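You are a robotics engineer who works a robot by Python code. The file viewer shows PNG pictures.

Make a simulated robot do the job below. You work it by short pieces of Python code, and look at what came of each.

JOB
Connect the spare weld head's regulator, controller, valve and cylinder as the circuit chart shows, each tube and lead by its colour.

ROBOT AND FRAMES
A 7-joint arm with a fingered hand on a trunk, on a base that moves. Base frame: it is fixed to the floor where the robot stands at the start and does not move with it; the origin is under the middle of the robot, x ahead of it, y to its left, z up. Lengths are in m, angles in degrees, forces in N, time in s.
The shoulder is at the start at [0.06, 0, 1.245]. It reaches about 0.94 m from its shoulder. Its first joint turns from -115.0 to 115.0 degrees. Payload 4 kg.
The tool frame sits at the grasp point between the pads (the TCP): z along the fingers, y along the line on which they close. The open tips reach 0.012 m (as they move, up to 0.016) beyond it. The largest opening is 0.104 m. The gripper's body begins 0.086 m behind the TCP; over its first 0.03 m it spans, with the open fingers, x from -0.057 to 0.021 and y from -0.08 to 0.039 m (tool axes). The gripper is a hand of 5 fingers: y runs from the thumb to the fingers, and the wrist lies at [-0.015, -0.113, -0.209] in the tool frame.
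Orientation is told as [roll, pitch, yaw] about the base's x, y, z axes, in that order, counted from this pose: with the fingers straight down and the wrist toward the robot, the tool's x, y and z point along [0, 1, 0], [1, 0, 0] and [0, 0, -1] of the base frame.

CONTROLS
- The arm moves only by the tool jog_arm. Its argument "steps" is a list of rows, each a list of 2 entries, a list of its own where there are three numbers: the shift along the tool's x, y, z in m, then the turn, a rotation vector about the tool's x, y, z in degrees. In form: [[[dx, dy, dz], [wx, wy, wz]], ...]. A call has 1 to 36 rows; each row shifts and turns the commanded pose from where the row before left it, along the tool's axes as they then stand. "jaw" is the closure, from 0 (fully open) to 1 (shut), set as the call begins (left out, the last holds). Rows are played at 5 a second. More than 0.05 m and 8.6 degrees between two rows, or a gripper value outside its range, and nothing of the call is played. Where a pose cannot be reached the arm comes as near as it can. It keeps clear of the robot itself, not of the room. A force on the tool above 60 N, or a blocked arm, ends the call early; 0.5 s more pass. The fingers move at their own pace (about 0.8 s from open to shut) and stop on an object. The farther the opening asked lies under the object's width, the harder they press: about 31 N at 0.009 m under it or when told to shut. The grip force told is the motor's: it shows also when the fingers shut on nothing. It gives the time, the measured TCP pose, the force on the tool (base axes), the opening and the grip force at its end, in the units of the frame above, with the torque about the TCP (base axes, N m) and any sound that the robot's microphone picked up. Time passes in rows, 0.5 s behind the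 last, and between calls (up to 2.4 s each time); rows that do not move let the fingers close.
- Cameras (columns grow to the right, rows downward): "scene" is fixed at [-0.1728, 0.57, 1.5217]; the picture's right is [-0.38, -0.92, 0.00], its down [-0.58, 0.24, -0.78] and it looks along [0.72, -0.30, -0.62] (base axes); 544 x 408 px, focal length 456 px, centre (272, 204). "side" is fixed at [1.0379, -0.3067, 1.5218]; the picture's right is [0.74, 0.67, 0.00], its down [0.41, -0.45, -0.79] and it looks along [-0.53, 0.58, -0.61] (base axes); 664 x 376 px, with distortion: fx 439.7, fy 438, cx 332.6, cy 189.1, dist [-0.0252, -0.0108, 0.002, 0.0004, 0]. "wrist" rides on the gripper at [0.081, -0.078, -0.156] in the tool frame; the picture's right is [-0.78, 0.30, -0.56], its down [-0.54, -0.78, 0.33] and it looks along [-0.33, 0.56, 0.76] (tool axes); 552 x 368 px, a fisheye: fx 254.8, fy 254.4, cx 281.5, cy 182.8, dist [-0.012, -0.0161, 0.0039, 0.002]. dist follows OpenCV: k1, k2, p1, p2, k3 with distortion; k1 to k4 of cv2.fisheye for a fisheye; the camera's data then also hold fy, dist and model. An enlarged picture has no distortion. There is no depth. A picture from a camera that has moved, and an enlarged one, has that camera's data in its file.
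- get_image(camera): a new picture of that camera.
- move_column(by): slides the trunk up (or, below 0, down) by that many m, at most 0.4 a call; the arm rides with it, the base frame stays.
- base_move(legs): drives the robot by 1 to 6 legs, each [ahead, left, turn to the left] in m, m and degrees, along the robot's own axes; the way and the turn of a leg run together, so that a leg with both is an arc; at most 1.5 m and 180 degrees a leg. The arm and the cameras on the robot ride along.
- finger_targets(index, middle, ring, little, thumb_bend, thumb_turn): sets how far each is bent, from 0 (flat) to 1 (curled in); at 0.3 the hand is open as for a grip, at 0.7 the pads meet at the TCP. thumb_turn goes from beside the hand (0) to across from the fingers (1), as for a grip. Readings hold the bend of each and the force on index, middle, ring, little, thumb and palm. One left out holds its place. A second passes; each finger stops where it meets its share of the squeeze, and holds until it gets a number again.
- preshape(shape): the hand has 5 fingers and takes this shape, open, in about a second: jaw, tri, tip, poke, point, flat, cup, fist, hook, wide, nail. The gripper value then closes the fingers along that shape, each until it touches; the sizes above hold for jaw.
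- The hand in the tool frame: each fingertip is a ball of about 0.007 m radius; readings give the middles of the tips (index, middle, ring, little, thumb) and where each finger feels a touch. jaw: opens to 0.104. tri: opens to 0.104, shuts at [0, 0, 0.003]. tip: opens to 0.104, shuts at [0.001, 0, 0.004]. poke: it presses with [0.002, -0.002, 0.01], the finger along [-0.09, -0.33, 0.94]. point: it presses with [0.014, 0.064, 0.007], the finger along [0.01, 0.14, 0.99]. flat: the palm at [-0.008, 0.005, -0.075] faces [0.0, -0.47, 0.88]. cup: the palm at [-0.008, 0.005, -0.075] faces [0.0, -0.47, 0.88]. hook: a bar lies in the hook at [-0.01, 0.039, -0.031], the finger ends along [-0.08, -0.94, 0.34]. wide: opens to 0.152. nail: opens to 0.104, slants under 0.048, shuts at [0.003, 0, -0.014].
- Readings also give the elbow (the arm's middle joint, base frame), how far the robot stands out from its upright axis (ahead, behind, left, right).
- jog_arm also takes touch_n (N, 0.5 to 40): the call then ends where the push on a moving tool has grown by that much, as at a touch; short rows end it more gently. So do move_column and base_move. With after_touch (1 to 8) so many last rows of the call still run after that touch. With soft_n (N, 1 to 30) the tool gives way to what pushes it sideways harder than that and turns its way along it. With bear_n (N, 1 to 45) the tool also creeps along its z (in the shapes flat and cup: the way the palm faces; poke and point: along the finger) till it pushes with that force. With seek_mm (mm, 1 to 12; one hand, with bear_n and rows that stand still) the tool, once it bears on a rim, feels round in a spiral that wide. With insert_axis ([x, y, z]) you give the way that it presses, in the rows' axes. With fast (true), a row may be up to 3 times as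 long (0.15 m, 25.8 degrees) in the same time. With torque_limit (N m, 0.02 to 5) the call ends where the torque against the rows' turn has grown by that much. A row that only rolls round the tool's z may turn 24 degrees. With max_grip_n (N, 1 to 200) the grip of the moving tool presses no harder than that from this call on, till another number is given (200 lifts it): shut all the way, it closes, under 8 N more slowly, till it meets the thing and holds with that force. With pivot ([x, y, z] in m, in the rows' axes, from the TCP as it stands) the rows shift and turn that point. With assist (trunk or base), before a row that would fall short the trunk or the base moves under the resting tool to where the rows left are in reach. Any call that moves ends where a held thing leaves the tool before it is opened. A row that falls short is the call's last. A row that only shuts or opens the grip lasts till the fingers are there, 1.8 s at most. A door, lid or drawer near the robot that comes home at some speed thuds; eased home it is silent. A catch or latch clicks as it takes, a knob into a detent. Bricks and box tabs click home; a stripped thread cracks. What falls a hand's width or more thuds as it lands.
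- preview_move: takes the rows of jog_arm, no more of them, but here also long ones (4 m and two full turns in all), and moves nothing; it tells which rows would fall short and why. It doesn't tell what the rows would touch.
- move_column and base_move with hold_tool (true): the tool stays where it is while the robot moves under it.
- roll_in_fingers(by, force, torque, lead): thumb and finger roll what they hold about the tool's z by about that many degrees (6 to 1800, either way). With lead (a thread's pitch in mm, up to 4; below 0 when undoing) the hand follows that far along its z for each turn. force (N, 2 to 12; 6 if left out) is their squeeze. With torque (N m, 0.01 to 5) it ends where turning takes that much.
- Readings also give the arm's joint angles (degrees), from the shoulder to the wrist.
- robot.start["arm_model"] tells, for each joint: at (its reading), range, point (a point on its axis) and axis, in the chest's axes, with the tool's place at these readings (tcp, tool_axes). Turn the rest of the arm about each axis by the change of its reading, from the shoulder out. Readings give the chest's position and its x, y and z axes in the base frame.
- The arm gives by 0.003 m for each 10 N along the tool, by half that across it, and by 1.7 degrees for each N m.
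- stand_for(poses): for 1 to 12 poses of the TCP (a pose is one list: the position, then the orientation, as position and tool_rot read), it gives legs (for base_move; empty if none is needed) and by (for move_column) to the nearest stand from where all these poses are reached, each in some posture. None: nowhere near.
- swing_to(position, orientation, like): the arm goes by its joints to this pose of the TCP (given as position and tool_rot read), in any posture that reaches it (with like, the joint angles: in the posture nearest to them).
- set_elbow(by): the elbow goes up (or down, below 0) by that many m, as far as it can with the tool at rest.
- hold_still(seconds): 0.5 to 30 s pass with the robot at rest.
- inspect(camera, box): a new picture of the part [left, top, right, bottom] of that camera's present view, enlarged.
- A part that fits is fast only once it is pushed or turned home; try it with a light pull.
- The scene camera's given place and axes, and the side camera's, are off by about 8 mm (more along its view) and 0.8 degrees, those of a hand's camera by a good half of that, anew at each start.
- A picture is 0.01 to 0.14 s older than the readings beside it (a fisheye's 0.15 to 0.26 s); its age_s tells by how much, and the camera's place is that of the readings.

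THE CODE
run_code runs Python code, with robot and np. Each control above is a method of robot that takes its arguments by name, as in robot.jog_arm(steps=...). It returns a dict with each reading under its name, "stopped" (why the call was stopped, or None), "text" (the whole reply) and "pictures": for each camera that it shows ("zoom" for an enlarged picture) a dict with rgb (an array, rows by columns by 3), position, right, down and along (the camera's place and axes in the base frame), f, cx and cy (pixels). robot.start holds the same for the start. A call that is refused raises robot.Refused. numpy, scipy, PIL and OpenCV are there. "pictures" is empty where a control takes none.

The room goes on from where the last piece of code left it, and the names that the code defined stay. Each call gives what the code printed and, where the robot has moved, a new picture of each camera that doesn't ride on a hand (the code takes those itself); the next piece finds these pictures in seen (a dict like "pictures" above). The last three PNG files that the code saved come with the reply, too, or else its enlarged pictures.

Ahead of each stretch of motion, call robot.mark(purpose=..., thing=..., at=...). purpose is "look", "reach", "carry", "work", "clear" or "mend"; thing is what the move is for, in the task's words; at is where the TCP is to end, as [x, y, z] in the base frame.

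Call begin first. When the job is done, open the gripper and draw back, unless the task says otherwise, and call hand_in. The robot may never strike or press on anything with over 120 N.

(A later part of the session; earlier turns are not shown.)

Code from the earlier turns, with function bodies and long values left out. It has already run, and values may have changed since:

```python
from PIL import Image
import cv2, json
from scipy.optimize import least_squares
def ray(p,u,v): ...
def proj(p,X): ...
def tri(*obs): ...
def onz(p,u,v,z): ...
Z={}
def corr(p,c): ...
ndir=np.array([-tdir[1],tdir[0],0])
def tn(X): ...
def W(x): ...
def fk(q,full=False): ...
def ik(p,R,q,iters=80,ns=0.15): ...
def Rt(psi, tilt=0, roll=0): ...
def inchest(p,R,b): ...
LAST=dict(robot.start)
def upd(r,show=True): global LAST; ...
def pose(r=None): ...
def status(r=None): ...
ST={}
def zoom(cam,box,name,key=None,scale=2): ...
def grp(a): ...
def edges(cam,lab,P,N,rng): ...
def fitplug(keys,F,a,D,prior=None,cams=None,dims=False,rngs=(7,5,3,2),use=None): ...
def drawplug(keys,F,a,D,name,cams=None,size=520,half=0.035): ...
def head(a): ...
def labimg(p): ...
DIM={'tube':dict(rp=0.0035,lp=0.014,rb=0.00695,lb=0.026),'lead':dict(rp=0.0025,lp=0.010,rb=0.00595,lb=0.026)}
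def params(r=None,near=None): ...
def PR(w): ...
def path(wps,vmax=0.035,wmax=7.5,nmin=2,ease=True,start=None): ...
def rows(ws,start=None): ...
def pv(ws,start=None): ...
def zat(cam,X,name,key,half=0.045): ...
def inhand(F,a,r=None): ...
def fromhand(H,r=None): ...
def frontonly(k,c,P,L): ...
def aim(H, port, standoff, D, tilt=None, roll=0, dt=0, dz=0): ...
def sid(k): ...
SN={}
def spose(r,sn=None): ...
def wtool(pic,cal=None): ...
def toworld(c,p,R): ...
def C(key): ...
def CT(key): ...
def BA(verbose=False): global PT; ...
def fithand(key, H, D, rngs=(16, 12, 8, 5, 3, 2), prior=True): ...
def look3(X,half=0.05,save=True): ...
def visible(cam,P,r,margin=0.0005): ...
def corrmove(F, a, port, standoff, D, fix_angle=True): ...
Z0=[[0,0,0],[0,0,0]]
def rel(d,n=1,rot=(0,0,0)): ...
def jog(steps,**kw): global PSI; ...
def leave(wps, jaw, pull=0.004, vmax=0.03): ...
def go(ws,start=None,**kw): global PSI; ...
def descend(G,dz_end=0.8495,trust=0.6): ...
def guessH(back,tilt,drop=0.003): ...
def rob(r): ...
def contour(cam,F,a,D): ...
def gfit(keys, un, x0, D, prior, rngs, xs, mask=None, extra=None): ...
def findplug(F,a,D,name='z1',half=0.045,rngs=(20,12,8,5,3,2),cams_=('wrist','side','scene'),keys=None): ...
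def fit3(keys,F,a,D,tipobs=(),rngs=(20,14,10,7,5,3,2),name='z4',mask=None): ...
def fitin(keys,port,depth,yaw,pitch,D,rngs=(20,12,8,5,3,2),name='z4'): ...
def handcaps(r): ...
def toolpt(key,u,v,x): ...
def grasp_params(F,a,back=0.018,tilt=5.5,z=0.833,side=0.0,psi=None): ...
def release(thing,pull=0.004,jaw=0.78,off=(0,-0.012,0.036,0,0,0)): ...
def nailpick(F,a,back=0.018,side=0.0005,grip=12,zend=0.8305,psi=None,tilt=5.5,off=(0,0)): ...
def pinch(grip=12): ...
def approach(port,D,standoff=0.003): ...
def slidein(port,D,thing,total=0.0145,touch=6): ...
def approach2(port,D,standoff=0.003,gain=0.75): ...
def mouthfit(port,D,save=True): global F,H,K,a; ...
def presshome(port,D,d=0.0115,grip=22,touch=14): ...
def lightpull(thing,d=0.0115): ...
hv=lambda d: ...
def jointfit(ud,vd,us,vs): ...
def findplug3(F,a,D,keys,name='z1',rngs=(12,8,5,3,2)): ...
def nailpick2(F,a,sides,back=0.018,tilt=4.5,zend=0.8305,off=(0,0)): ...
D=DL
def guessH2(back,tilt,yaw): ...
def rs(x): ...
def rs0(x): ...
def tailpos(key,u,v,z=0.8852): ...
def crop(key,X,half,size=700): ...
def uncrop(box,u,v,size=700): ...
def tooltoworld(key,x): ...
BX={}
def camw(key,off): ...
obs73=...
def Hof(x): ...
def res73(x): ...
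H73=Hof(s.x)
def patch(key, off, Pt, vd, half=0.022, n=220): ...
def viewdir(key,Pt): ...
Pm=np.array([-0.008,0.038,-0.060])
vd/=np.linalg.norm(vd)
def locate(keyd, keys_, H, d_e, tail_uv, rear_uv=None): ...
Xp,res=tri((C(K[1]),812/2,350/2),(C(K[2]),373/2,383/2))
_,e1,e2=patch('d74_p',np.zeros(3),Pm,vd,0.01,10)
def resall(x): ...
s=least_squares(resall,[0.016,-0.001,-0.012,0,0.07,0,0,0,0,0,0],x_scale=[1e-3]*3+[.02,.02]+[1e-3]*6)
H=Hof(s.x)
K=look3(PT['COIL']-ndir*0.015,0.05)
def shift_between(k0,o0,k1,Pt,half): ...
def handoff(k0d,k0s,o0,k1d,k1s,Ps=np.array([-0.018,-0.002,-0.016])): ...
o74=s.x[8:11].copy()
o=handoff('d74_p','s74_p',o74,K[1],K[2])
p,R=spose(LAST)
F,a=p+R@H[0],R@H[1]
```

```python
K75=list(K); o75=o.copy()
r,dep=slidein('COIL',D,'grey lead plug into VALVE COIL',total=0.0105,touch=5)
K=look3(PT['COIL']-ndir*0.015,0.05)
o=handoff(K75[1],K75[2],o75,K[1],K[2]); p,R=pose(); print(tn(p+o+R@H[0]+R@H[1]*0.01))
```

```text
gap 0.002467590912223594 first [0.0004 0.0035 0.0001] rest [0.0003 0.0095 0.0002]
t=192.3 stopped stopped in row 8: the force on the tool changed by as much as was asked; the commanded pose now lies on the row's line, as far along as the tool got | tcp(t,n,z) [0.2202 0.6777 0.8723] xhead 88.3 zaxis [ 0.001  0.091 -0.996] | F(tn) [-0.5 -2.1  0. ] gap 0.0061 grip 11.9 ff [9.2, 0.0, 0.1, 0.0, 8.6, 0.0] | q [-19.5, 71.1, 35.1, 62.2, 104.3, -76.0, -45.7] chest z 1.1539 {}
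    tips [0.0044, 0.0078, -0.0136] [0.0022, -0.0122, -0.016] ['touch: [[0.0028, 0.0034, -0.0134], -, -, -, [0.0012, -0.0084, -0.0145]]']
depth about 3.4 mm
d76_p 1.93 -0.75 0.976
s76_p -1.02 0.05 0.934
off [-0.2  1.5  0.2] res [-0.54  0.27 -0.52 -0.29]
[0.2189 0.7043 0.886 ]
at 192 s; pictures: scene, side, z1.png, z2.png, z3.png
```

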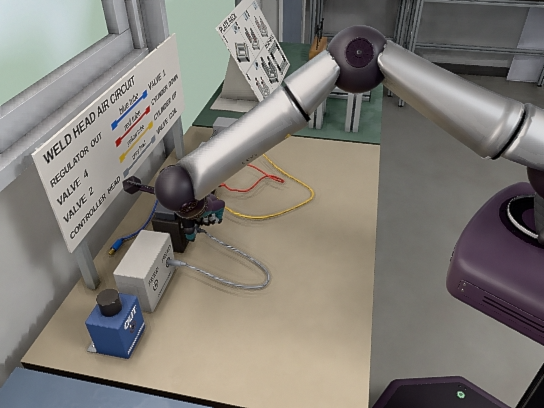

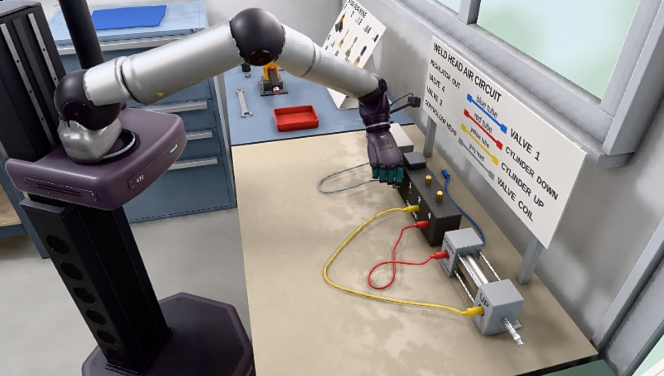

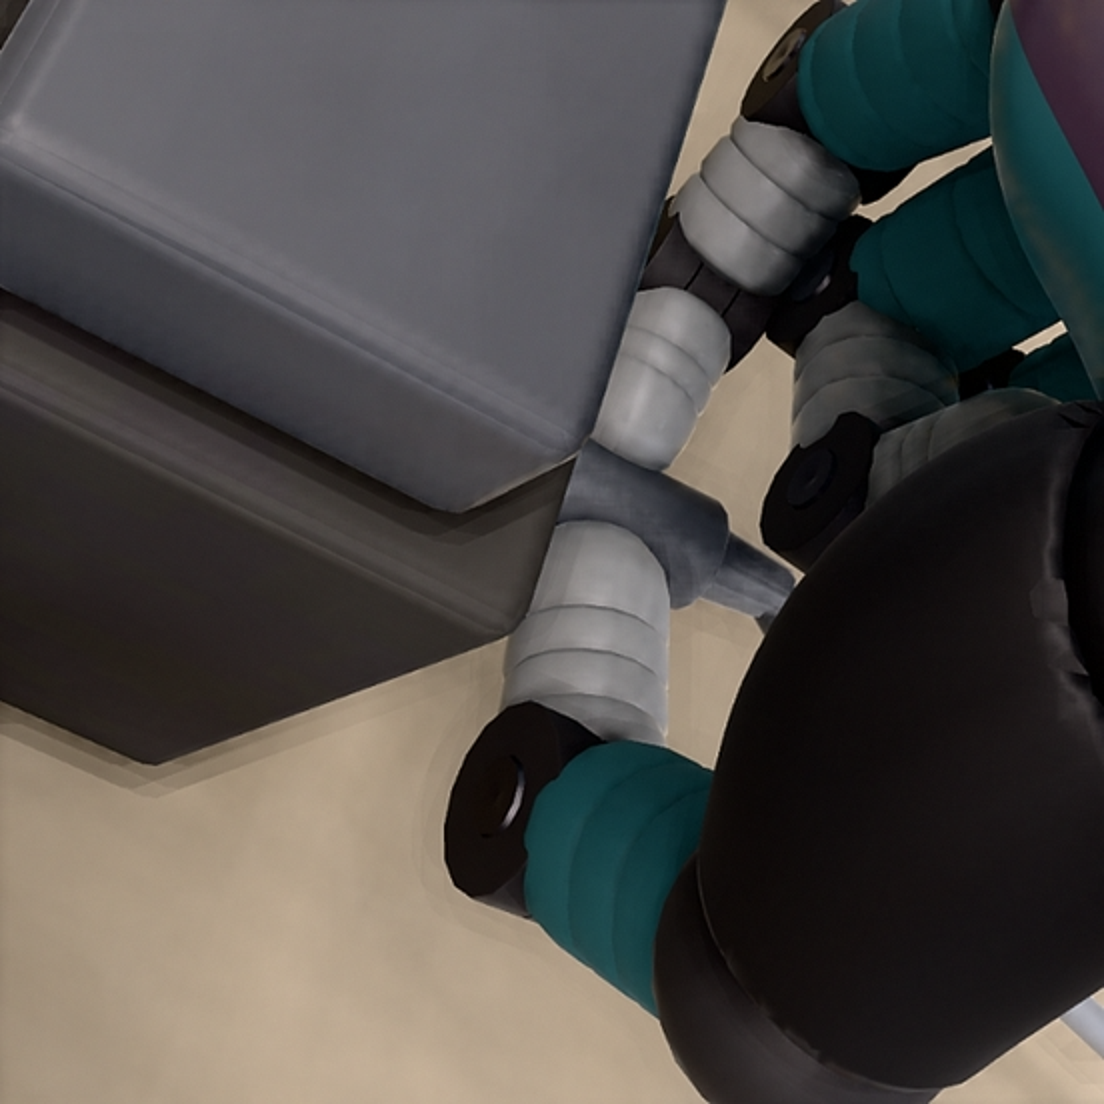

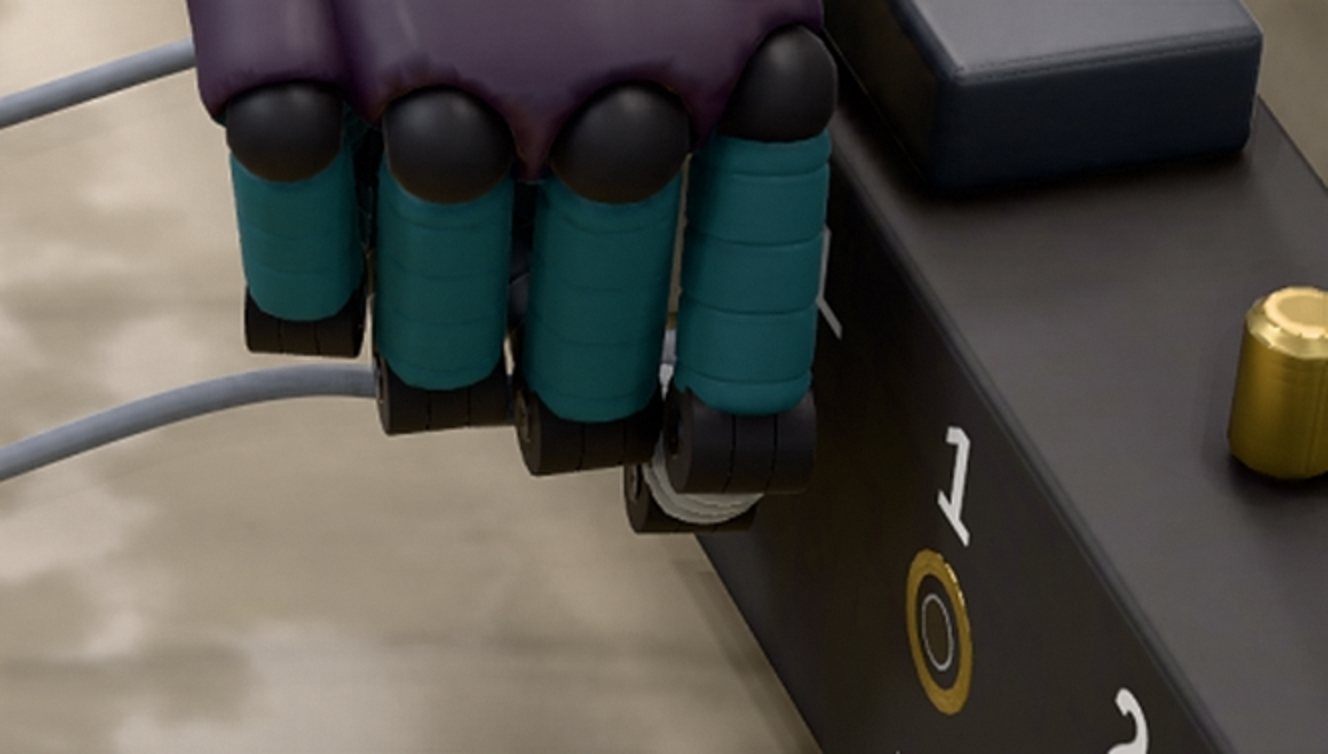

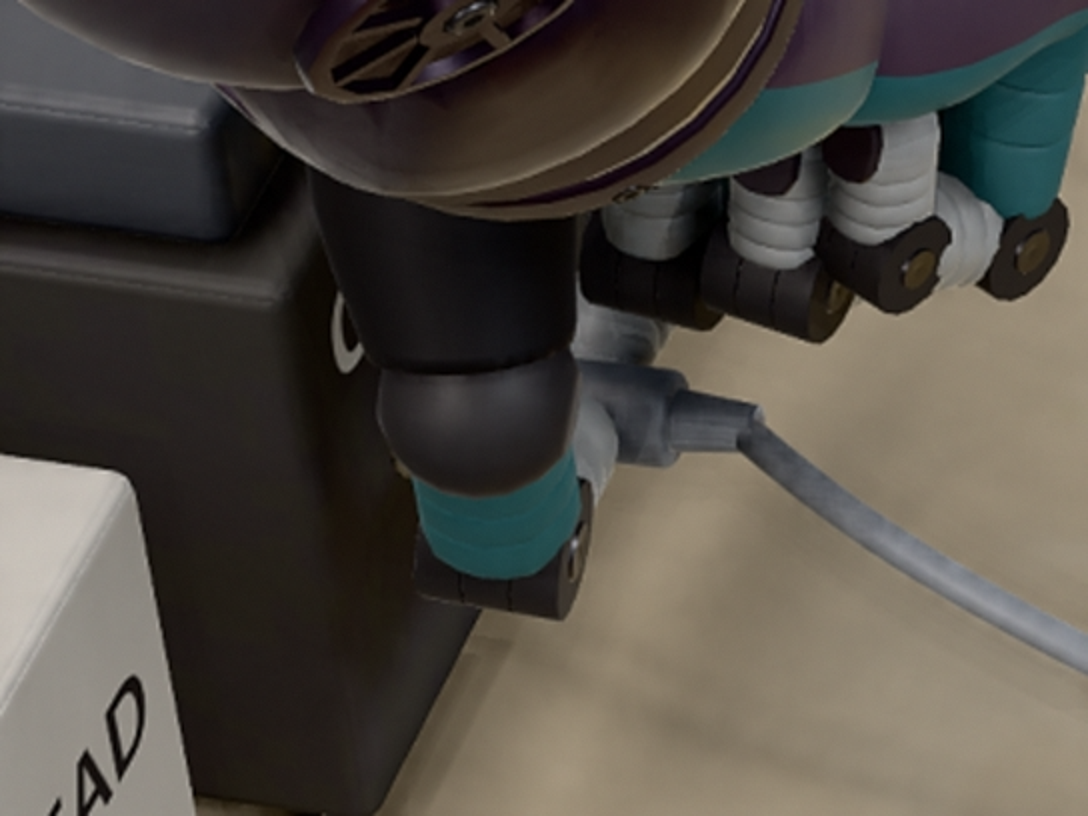

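```python
print(tailpos(K[2],757,428))
robot.mark(purpose='work',thing='press grey plug home in VALVE COIL',at=W(params()[:3]+[0,0.0055,0]).round(3).tolist())
w0=params(); fr=[(-0.0011,0.0006,-0.0004),(-0.0022,0.0015,-0.0007)]+[(-0.0022-0.0016*k/6,0.0015+0.0105*k/6,-0.0007+0.0005*k/6) for k in range(1,7)]
ws=np.array([w0+[d[0],d[1],d[2],-2*(i+1)/8,2*(i+1)/8,0] for i,d in enumerate(fr)])
r=go(ws,jaw=1.0,max_grip_n=22,touch_n=17)
K=look3(PT['COIL']-ndir*0.015,0.05)
```

```text
[0.219  0.6585 0.8852]
t=194.2 stopped None | tcp(t,n,z) [0.2176 0.6866 0.8703] xhead 86.1 zaxis [ 0.012  0.123 -0.992] | F(tn) [  4.2 -14.4   1.5] gap 0.0055 grip 21.8 ff [22.6, 0.0, 0.1, 0.1, 17.7, 0.0] | q [-20.7, 72.5, 34.8, 59.4, 104.4, -76.8, -43.6] chest z 1.1551 {'heard': 'snap'}
    err mm/deg [ 1.1 -3.  -1.8 -0.3 -0.1 -0.3] tips [0.0043, 0.0084, -0.0142] [0.0016, -0.0103, -0.0158] [[0.0029, 0.0051, -0.0133], None, None, None, [0.0015, -0.006, -0.0154]]
at 194 s; pictures: scene, side, z1.png, z2.png, z3.png
```

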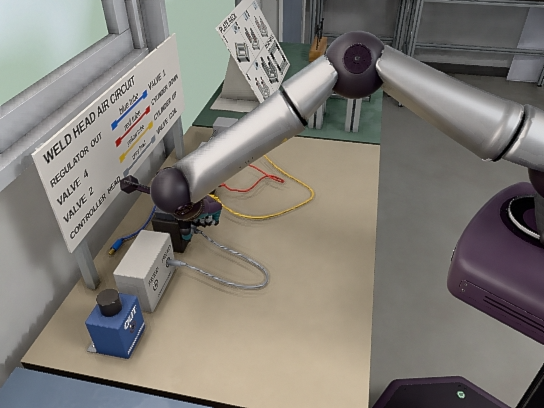

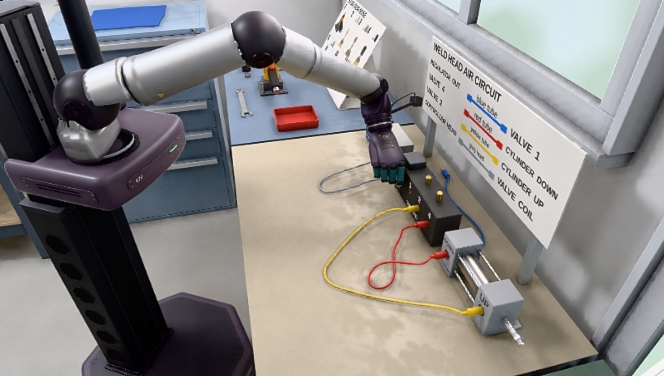

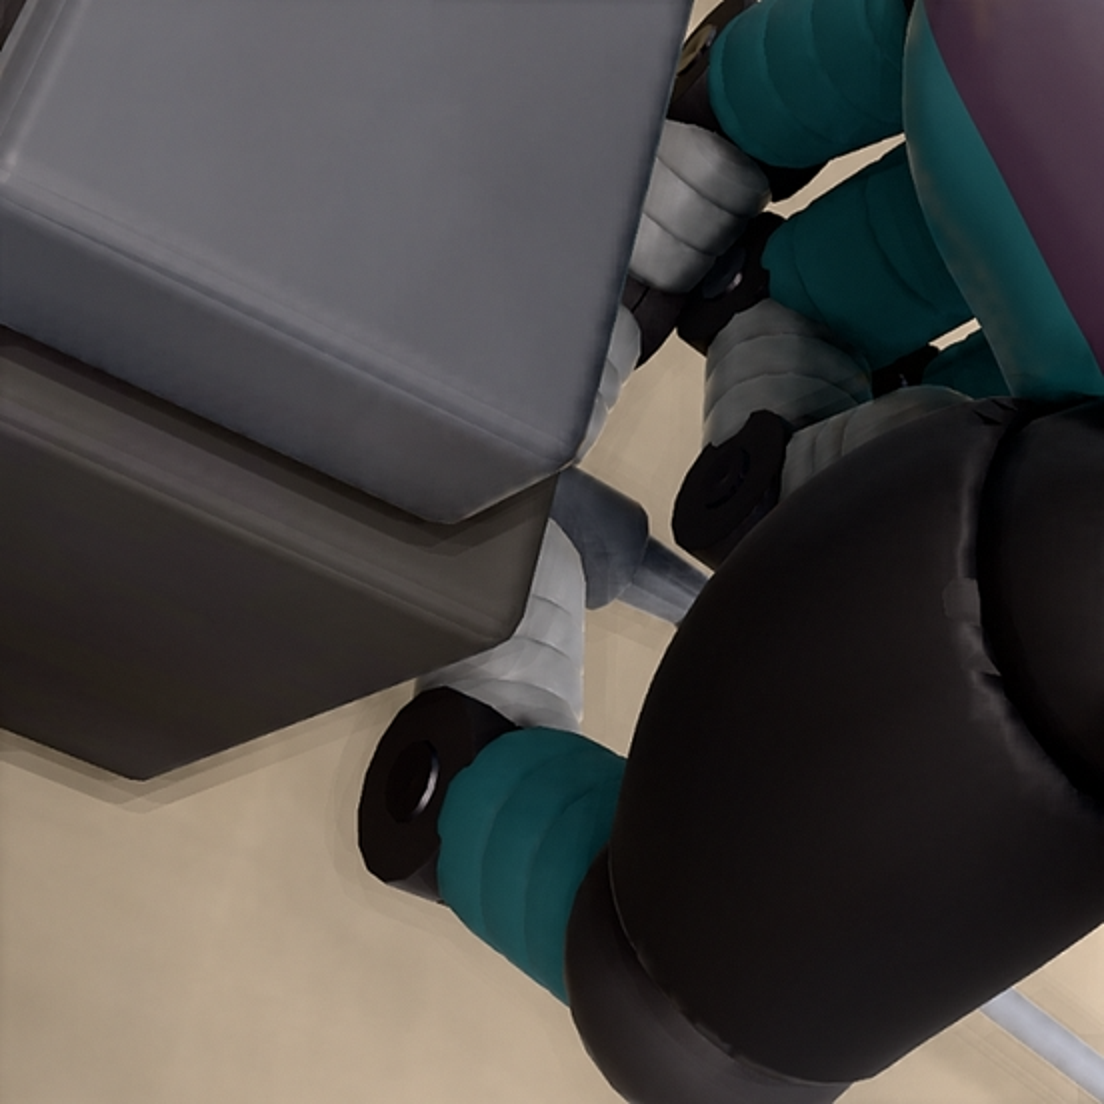

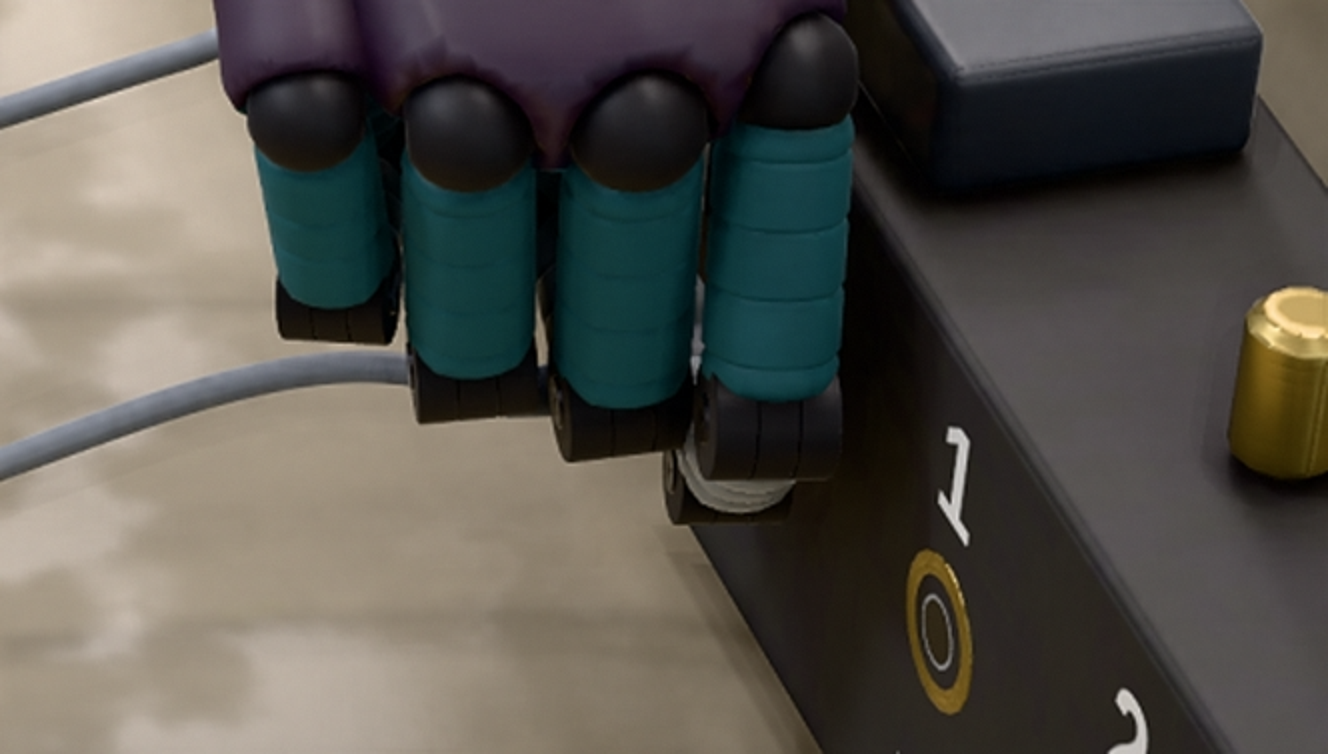

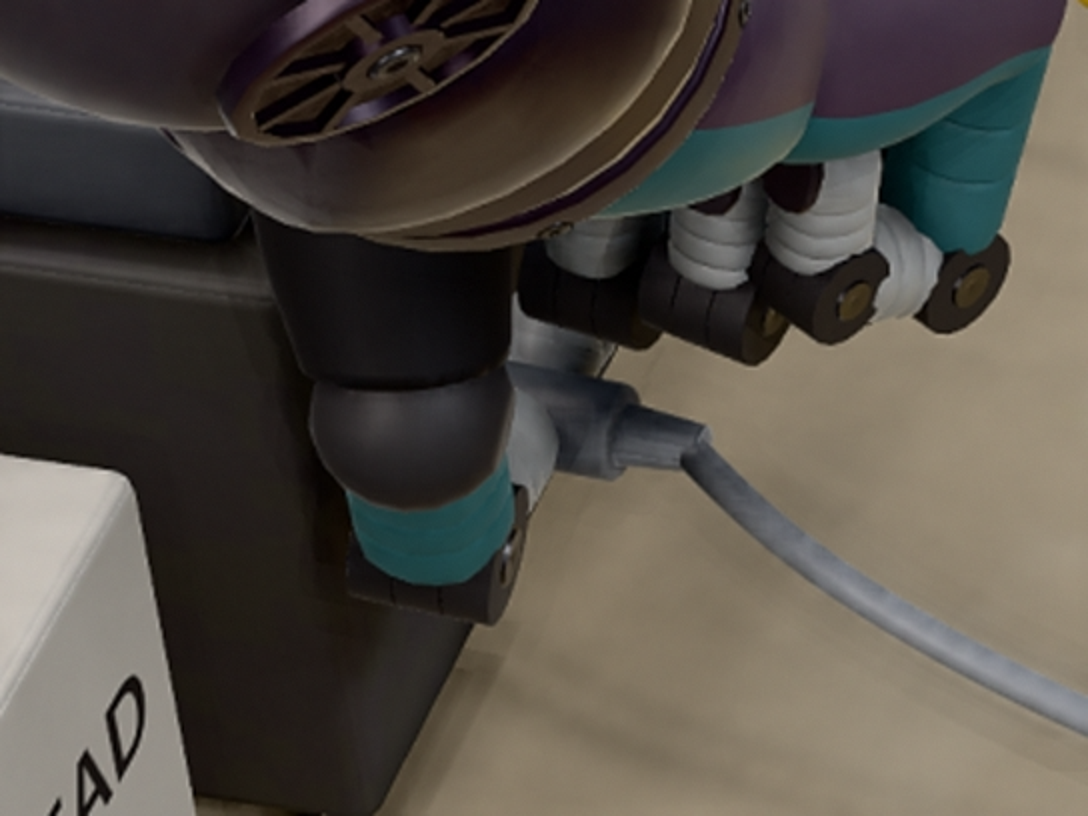

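```python
print(tailpos(K[2],701,447))
robot.mark(purpose='work',thing='light pull on grey plug in VALVE COIL',at=W(params()[:3]+[0,-0.005,0]).round(3).tolist())
r=jog(rel([0.0035,-0.0125,0.0],5)+[Z0]*2,jaw=1.0,max_grip_n=14); print('pull',tn(r['mean force']))
zat('scene',PT['COIL']-ndir*0.015,None,'sh',0.05)
im=Image.fromarray(Z['sh']['rgb']); im.resize((im.width*2,im.height*2),Image.BICUBIC).save('z3.png')
zat('scene',W([0.19,0.82,0.88]),'z1','sblue',0.13); zat('side',W([0.27,0.82,0.88]),'z2','dblue',0.16)
```

```text
[0.2144 0.664  0.8852]
t=195.7 stopped None | tcp(t,n,z) [0.2187 0.6825 0.8738] xhead 86.3 zaxis [ 0.008  0.123 -0.992] | F(tn) [-1.2  7.6 -1. ] gap 0.0046 grip 14.2 ff [13.7, 0.0, 0.0, 0.0, 14.3, 0.0] | q [-19.7, 71.0, 35.0, 62.4, 104.1, -76.0, -42.4] chest z 1.1535 {}
    tips [0.0041, 0.0082, -0.014] [0.0053, -0.0134, -0.0152] ['mean force: [4.26, 7.59, -0.97]', 'touch: [[0.0027, 0.0026, -0.0136], -, -, -, [0.0049, -0.0078, -0.0143]]']
pull [-0.7921  8.6677 -0.97  ]
at 196 s; pictures: scene, side, z3.png, z1.png, z2.png
```

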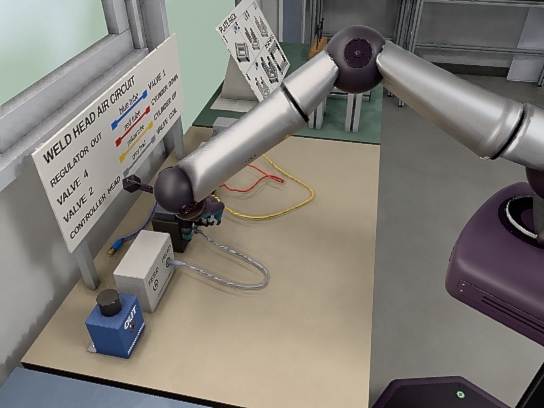

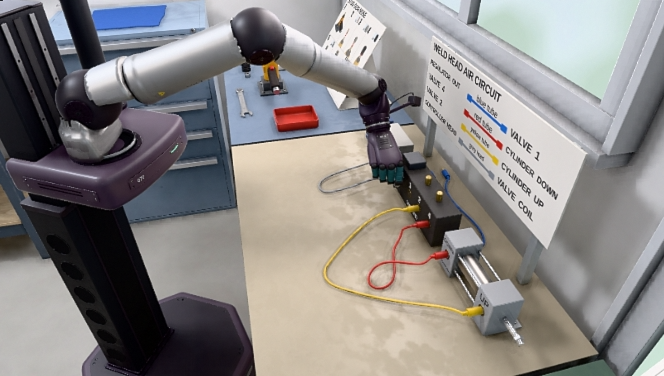

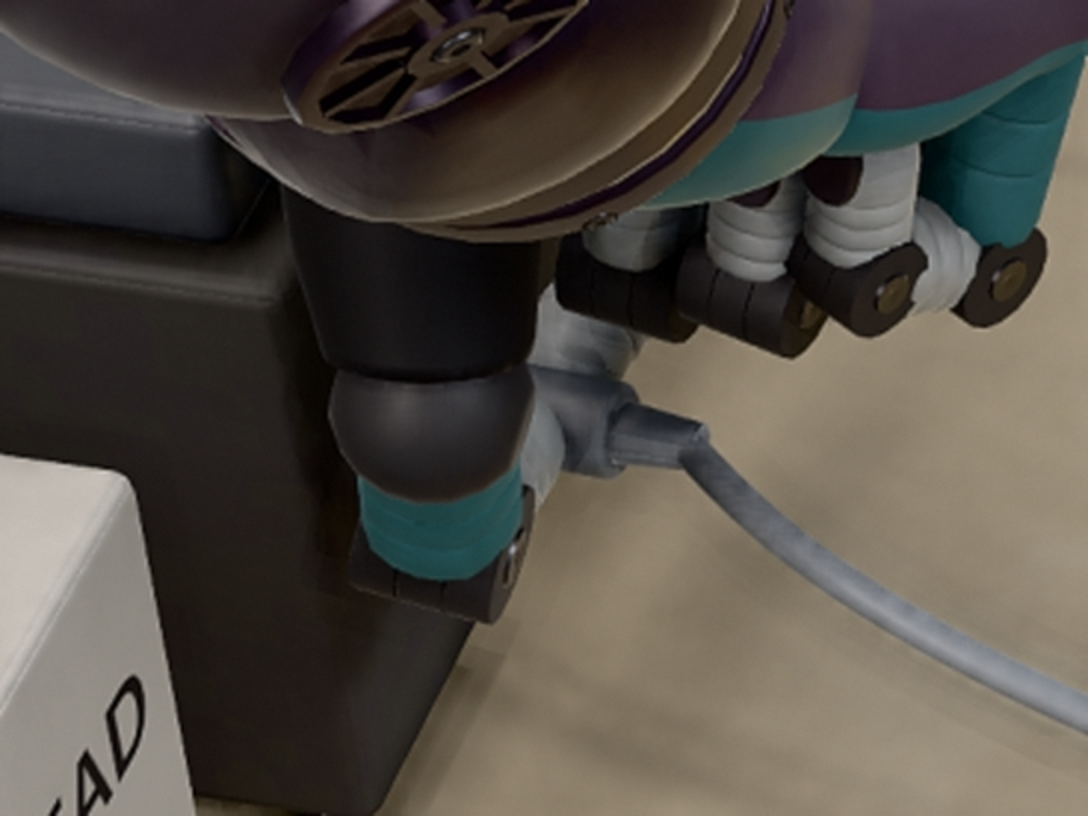

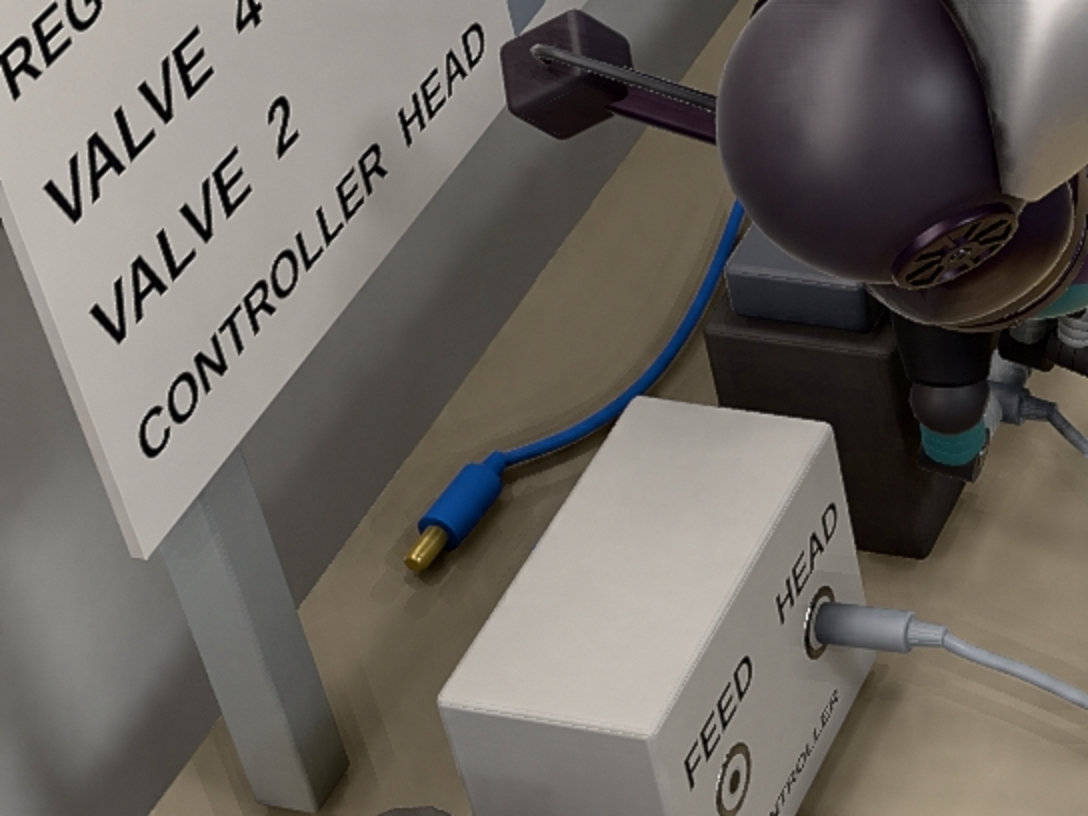

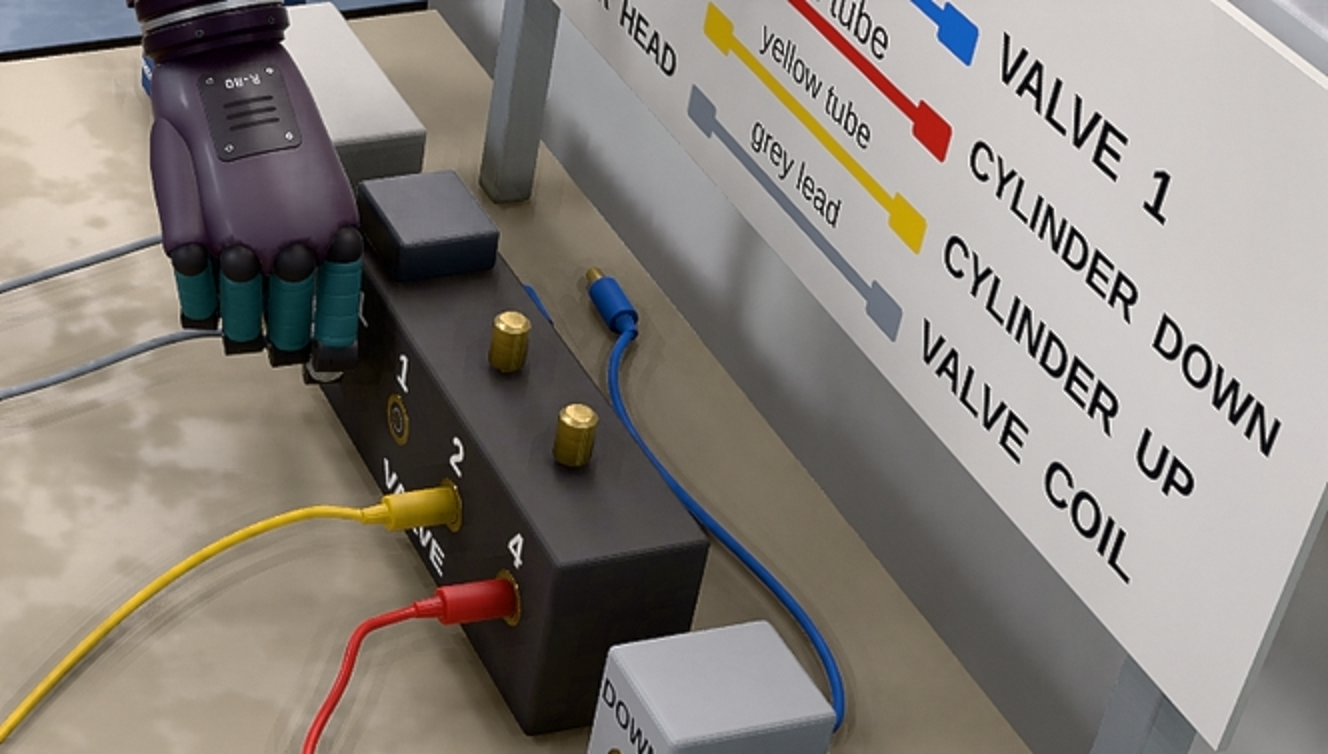

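```python
wp=robot.get_image(camera='wrist')['pictures']['wrist']; Image.fromarray(wp['rgb']).resize((1104,736),Image.BICUBIC).save('z1.png')
zat('wrist',W([0.19,0.81,0.85]),'z2','wblue',0.08)
zat('side',W([0.17,0.82,0.86]),'z3','dblue2',0.06)
print(Z['wblue']['rgb'].shape)
```

```text
(552, 552, 3)
at 196 s; pictures: z1.png, z2.png, z3.png
```

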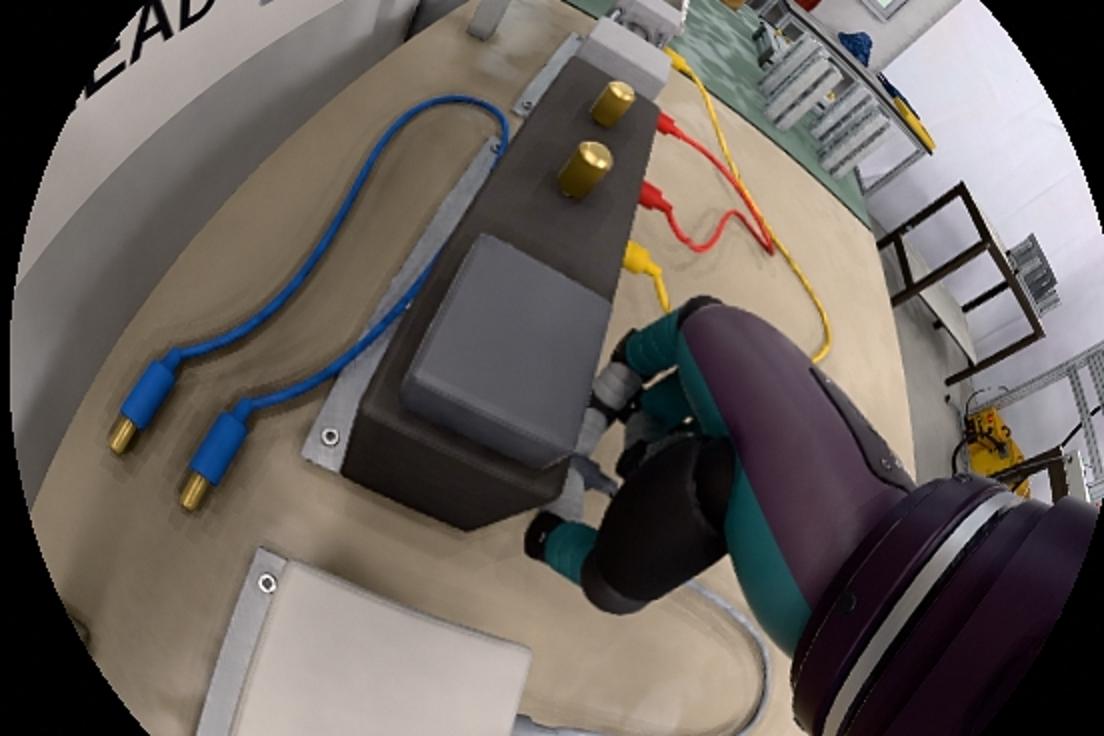

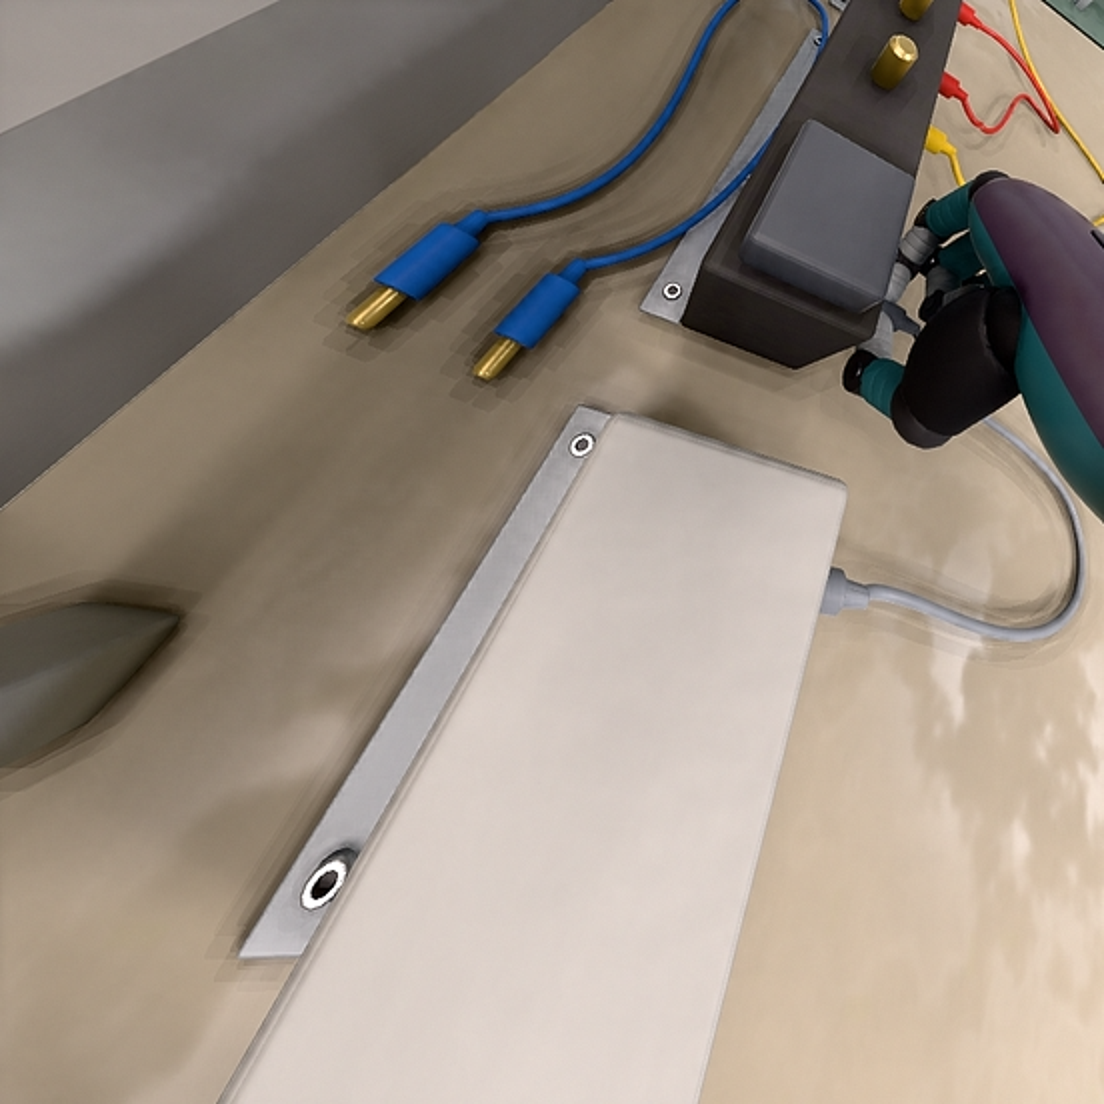

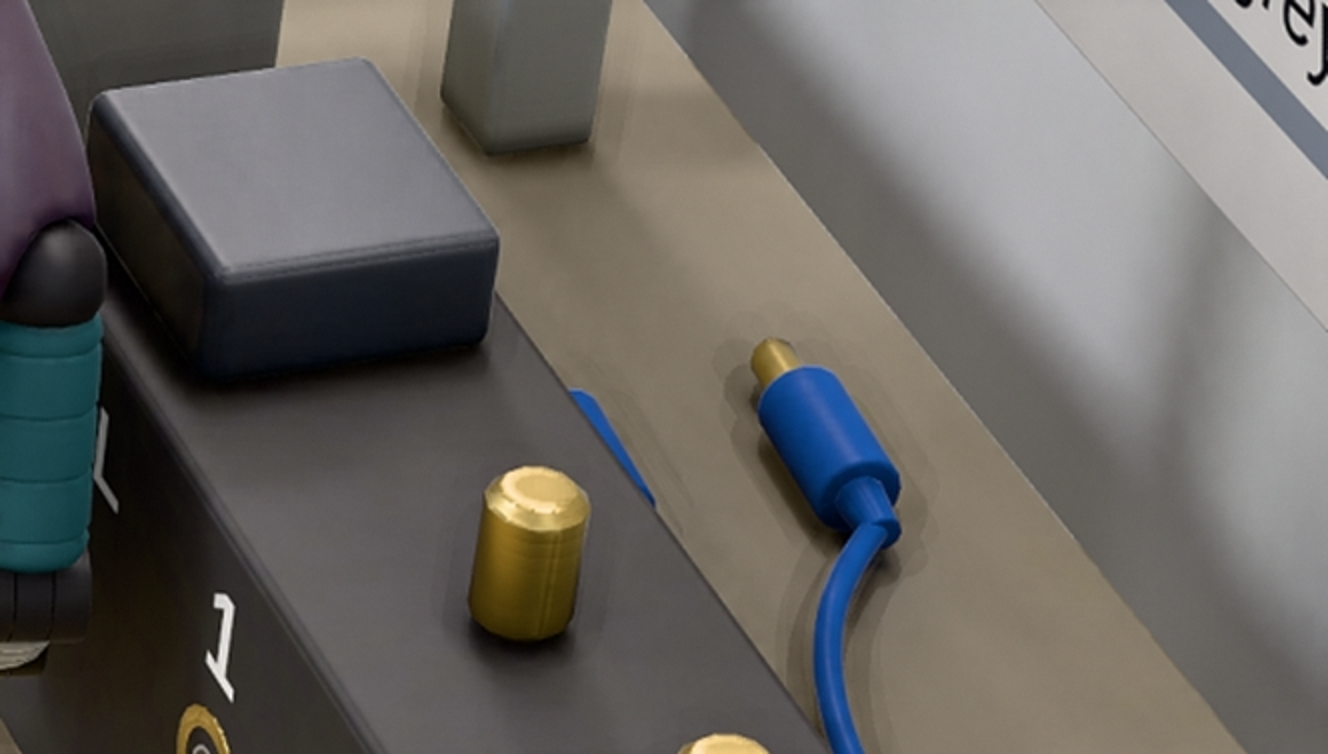

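```python
D=DIM['tube']
zat('wrist',W([0.175,0.828,0.847]),None,'wb2',0.045); zat('scene',W([0.175,0.849,0.847]),None,'sb2',0.045)
FbA,abA=findplug(W([0.164,0.849,0.847]),hv(180),D,name='z1',keys=['wb2','dblue2','sb2'],rngs=(20,14,10,7,5,3,2))
oW=SN[LAST['time']][:3].copy()
cw=C('wblue')
tB=onz(cw,482/2,374/2,0.847); rB=onz(cw,581/2,263/2,0.847); print('B tip,tail',tn(tB),tn(rB))
tA=onz(cw,355/2,324/2,0.847); rA_=onz(cw,485/2,216/2,0.847); print('A tip,tail',tn(tA),tn(rA_),tn(FbA+abA*0.014),tn(FbA-abA*0.036))
for nm,u,v,z in (('valve flange corner',640,310,0.843),('screw',672,290,0.848),('valve back-left bottom',683,323,0.840),('valve top back-left',703,262,0.925),('valve front-left bottom',797,368,0.84),('coil top back-left',750,235,0.945),('ctrl flange corner',578,405,0.843),('ctrl top back-right',615,415,0.934),('ctrl top front-right',847,484,0.934),('bench back',250,290,0.84),('post',180,612,0.84)):
    print(nm,tn(onz(cw,u/2,v/2,z)))
cd=C('dblue2'); 
for nm,u,v,z in (('coil top back-left',365,58,0.945),('coil top back-right',497,240,0.945),('valve top back edge',560,378,0.925),('valve top back edge',800,710,0.925)):
    print(nm,tn(onz(cd,u/2,v/2,z)))
# chart's lower edge: a line along t seen by three cameras
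def lineyz(obs):
    def rs(x):
        r=[]
        for c,u,v in obs:
            o,d=ray(c,u,v); o,d=tn(o),tn(d); m=np.array([d[2],-d[1]]); m/=np.linalg.norm(m); r.append((x-o[1:])@m)
        return r
    s=least_squares(rs,[0.83,0.97]); return s.x.round(4),np.round(s.fun,4)
print('chart lower edge',lineyz([(C('sblue'),148/2,557/2),(C('sblue'),490/2,133/2),(cd,1040/2,0),(cd,1327/2,333/2),(cw,0,133/2),(cw,280/2,0)]))
print('B tube',[tn(onz(cw,u/2,v/2,0.843)).round(3).tolist() for u,v in ((620,257),(680,230),(730,190),(770,140))])
```

```text
plug F [0.1633 0.8485 0.8469] (175.6, 0.0) pose off [-1.   0.6 -0.5] [68, 62, 64]
B tip,tail [0.1472 0.8101 0.847 ] [0.1957 0.8062 0.847 ]
A tip,tail [0.1499 0.85   0.847 ] [0.1987 0.8448 0.847 ] [0.1493 0.8495 0.8469] [0.1991 0.8457 0.8469]
valve flange corner [0.1876 0.7769 0.843 ]
screw [0.1994 0.7693 0.848 ]
valve back-left bottom [0.1897 0.7586 0.84  ]
valve top back-left [0.1888 0.7594 0.925 ]
valve front-left bottom [0.1895 0.7007 0.84  ]
coil top back-left [0.1934 0.7513 0.945 ]
ctrl flange corner [0.1471 0.778  0.843 ]
ctrl top back-right [0.146  0.7592 0.934 ]
ctrl top front-right [0.1468 0.7017 0.934 ]
bench back [0.1502 0.8821 0.84  ]
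post [0.0775 0.8342 0.84  ]
coil top back-left [0.1951 0.7501 0.945 ]
coil top back-right [0.2435 0.7497 0.945 ]
valve top back edge [0.2506 0.7589 0.925 ]
valve top back edge [0.3295 0.7585 0.925 ]
chart lower edge (array([0.8211, 0.9778]), array([ 0.0006, -0.0009,  0.0006, -0.0001, -0.0001, -0.0001]))
B tube [[0.206, 0.796, 0.843], [0.229, 0.781, 0.843], [0.262, 0.77, 0.843], [0.306, 0.765, 0.843]]
at 196 s; pictures: z1.png
```

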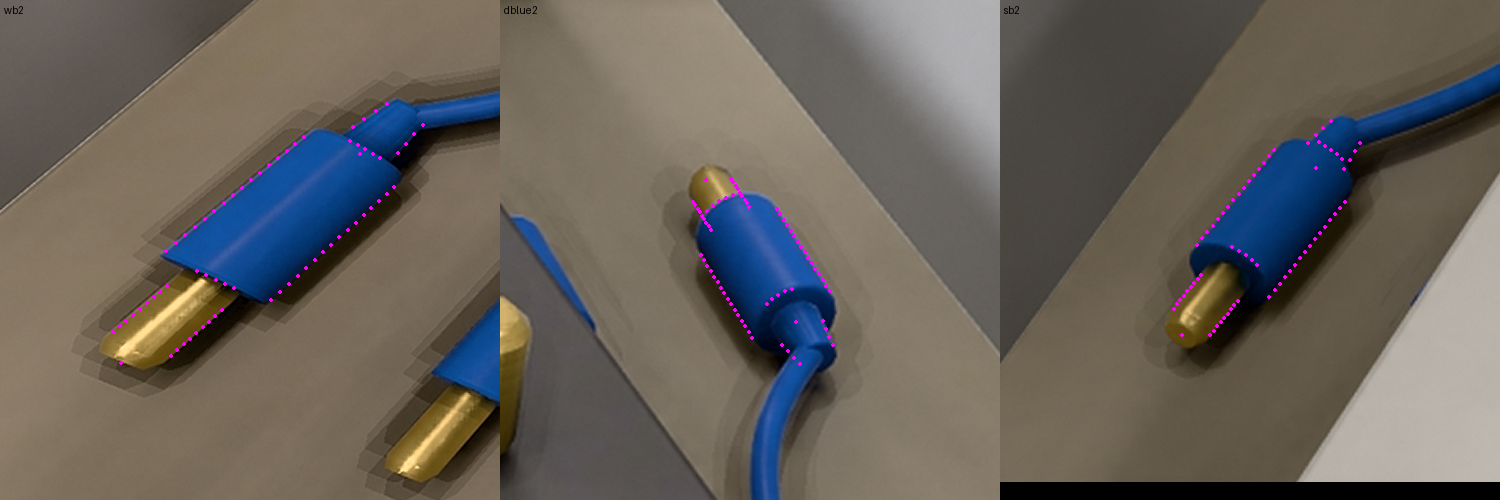

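```python
def caps(a,b,r1,r2=None,n=6):
    r2=r1 if r2 is None else r2; a=np.array(a);b=np.array(b)
    return [np.r_[a+(b-a)*s,r1+(r2-r1)*s] for s in np.linspace(0,1,n)]
def handmodel(op=0.003):
    S={}
    S['thumb']=caps((0.003,-0.013-op,-0.015),(0.002,-0.038-op,-0.020),0.008,0.0098)+caps((0.002,-0.038-op,-0.020),(-0.0014,-0.0452-op*0.5,-0.0533),0.0098,0.011)
    S['thenar']=caps((-0.0014,-0.0452-op*0.5,-0.0533),(0.003,-0.024,-0.085),0.011,0.016)
    S['index']=caps((0.004,0.010+op*1.7,-0.014),(0.005,0.027+op*1.9,-0.0165-op*0.7),0.007,0.008)+caps((0.005,0.027+op*1.9,-0.0165-op*0.7),(0.007,0.0435+op,-0.0351-op),0.008,0.009)+caps((0.007,0.0435+op,-0.0351-op),(0.011,0.030,-0.079),0.009,0.010,8)
    S['curled']=[]
    for m,p_,d_,t_ in (((-0.008,0.033,-0.082),(-0.010,0.022,-0.038),(-0.009,-0.002,-0.040),(-0.0084,-0.0025,-0.059)),((-0.026,0.030,-0.083),(-0.027,0.019,-0.043),(-0.026,-0.004,-0.046),(-0.025,-0.004,-0.065)),((-0.045,0.025,-0.083),(-0.043,0.015,-0.050),(-0.039,-0.005,-0.053),(-0.037,-0.005,-0.070))):
        S['curled']+=caps(m,p_,0.010,0.0085)+caps(p_,d_,0.0085,0.008,4)+caps(d_,t_,0.008,0.007,4)
    al=np.array([0,0.88,0.47]); nn=np.array([0,-0.47,0.88]); c=np.array([0,0.005,-0.075]); rr=0.004; S['palm']=[]
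    for x in np.linspace(-0.058+rr,0.022-rr,9):
        for s in np.linspace(-0.065+rr,0.026-rr,12):
            for d in (rr,0.028-rr): S['palm'].append(np.r_[c+[x,0,0]+al*s-nn*d,rr])
    ax=np.array([0,0.6023,0.7983]); u=np.array([0,0.7983,-0.6023]); S['wrist']=[]
    for s in (0.024,0.012,0,-0.015,-0.03):
        for th in np.linspace(0,2*np.pi,20,endpoint=False): S['wrist'].append(np.r_[np.array([-0.015,-0.0715,-0.153])+ax*s+0.032*(np.cos(th)*u+np.sin(th)*np.array([1,0,0])),0.003])
    S['wrist']+=[np.r_[-0.015,-0.113,-0.209,0.045]]
    S['cam']=caps((0.02,-0.09,-0.175),(0.085,-0.085,-0.172),0.012,0.022)
    return {k:np.array(v) for k,v in S.items()}
HM=handmodel(0)
from PIL import ImageDraw
def drawmodel(key,HM,name):
    c=C(key); p,R=spose(ST[key]); im=Image.fromarray(Z[key]['rgb']); im=im.resize((im.width*2,im.height*2),Image.BICUBIC); d=ImageDraw.Draw(im)
    for k,v in HM.items():
        for s in v:
            X=p+R@s[:3]; u,v_=proj(c,X)*2; r=2*c['f']*s[3]/np.linalg.norm(X-c['position']); d.ellipse([u-r,v_-r,u+r,v_+r],outline={'palm':(0,255,0),'wrist':(255,255,0)}.get(k,(255,0,255)))
    im.save(name+'.png')
drawmodel('dgeo',HM,'z1'); drawmodel('sgeo',HM,'z2'); drawmodel('s59_p',HM,'z3')
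cw=corr(wp,'w')
tube=[(243,404),(280,397),(330,372),(390,320),(435,262),(500,160),(505,125),(480,103),(445,99),(405,117),(370,160),(345,210),(310,265),(270,308),(225,340),(175,356)]
TP=np.array([tn(onz(cw,u/2,v/2,0.843)) for u,v in tube]); print(TP.round(3)[:,:2].tolist(),np.linalg.norm(np.diff(TP,axis=0),axis=1).sum())
```

```text
[[0.196, 0.807], [0.207, 0.795], [0.227, 0.781], [0.263, 0.769], [0.304, 0.764], [0.401, 0.763], [0.437, 0.774], [0.447, 0.797], [0.432, 0.818], [0.395, 0.83], [0.347, 0.827], [0.307, 0.819], [0.269, 0.816], [0.24, 0.82], [0.217, 0.829], [0.199, 0.846]] 0.5506656002415256
at 196 s; pictures: z1.png, z2.png, z3.png
```

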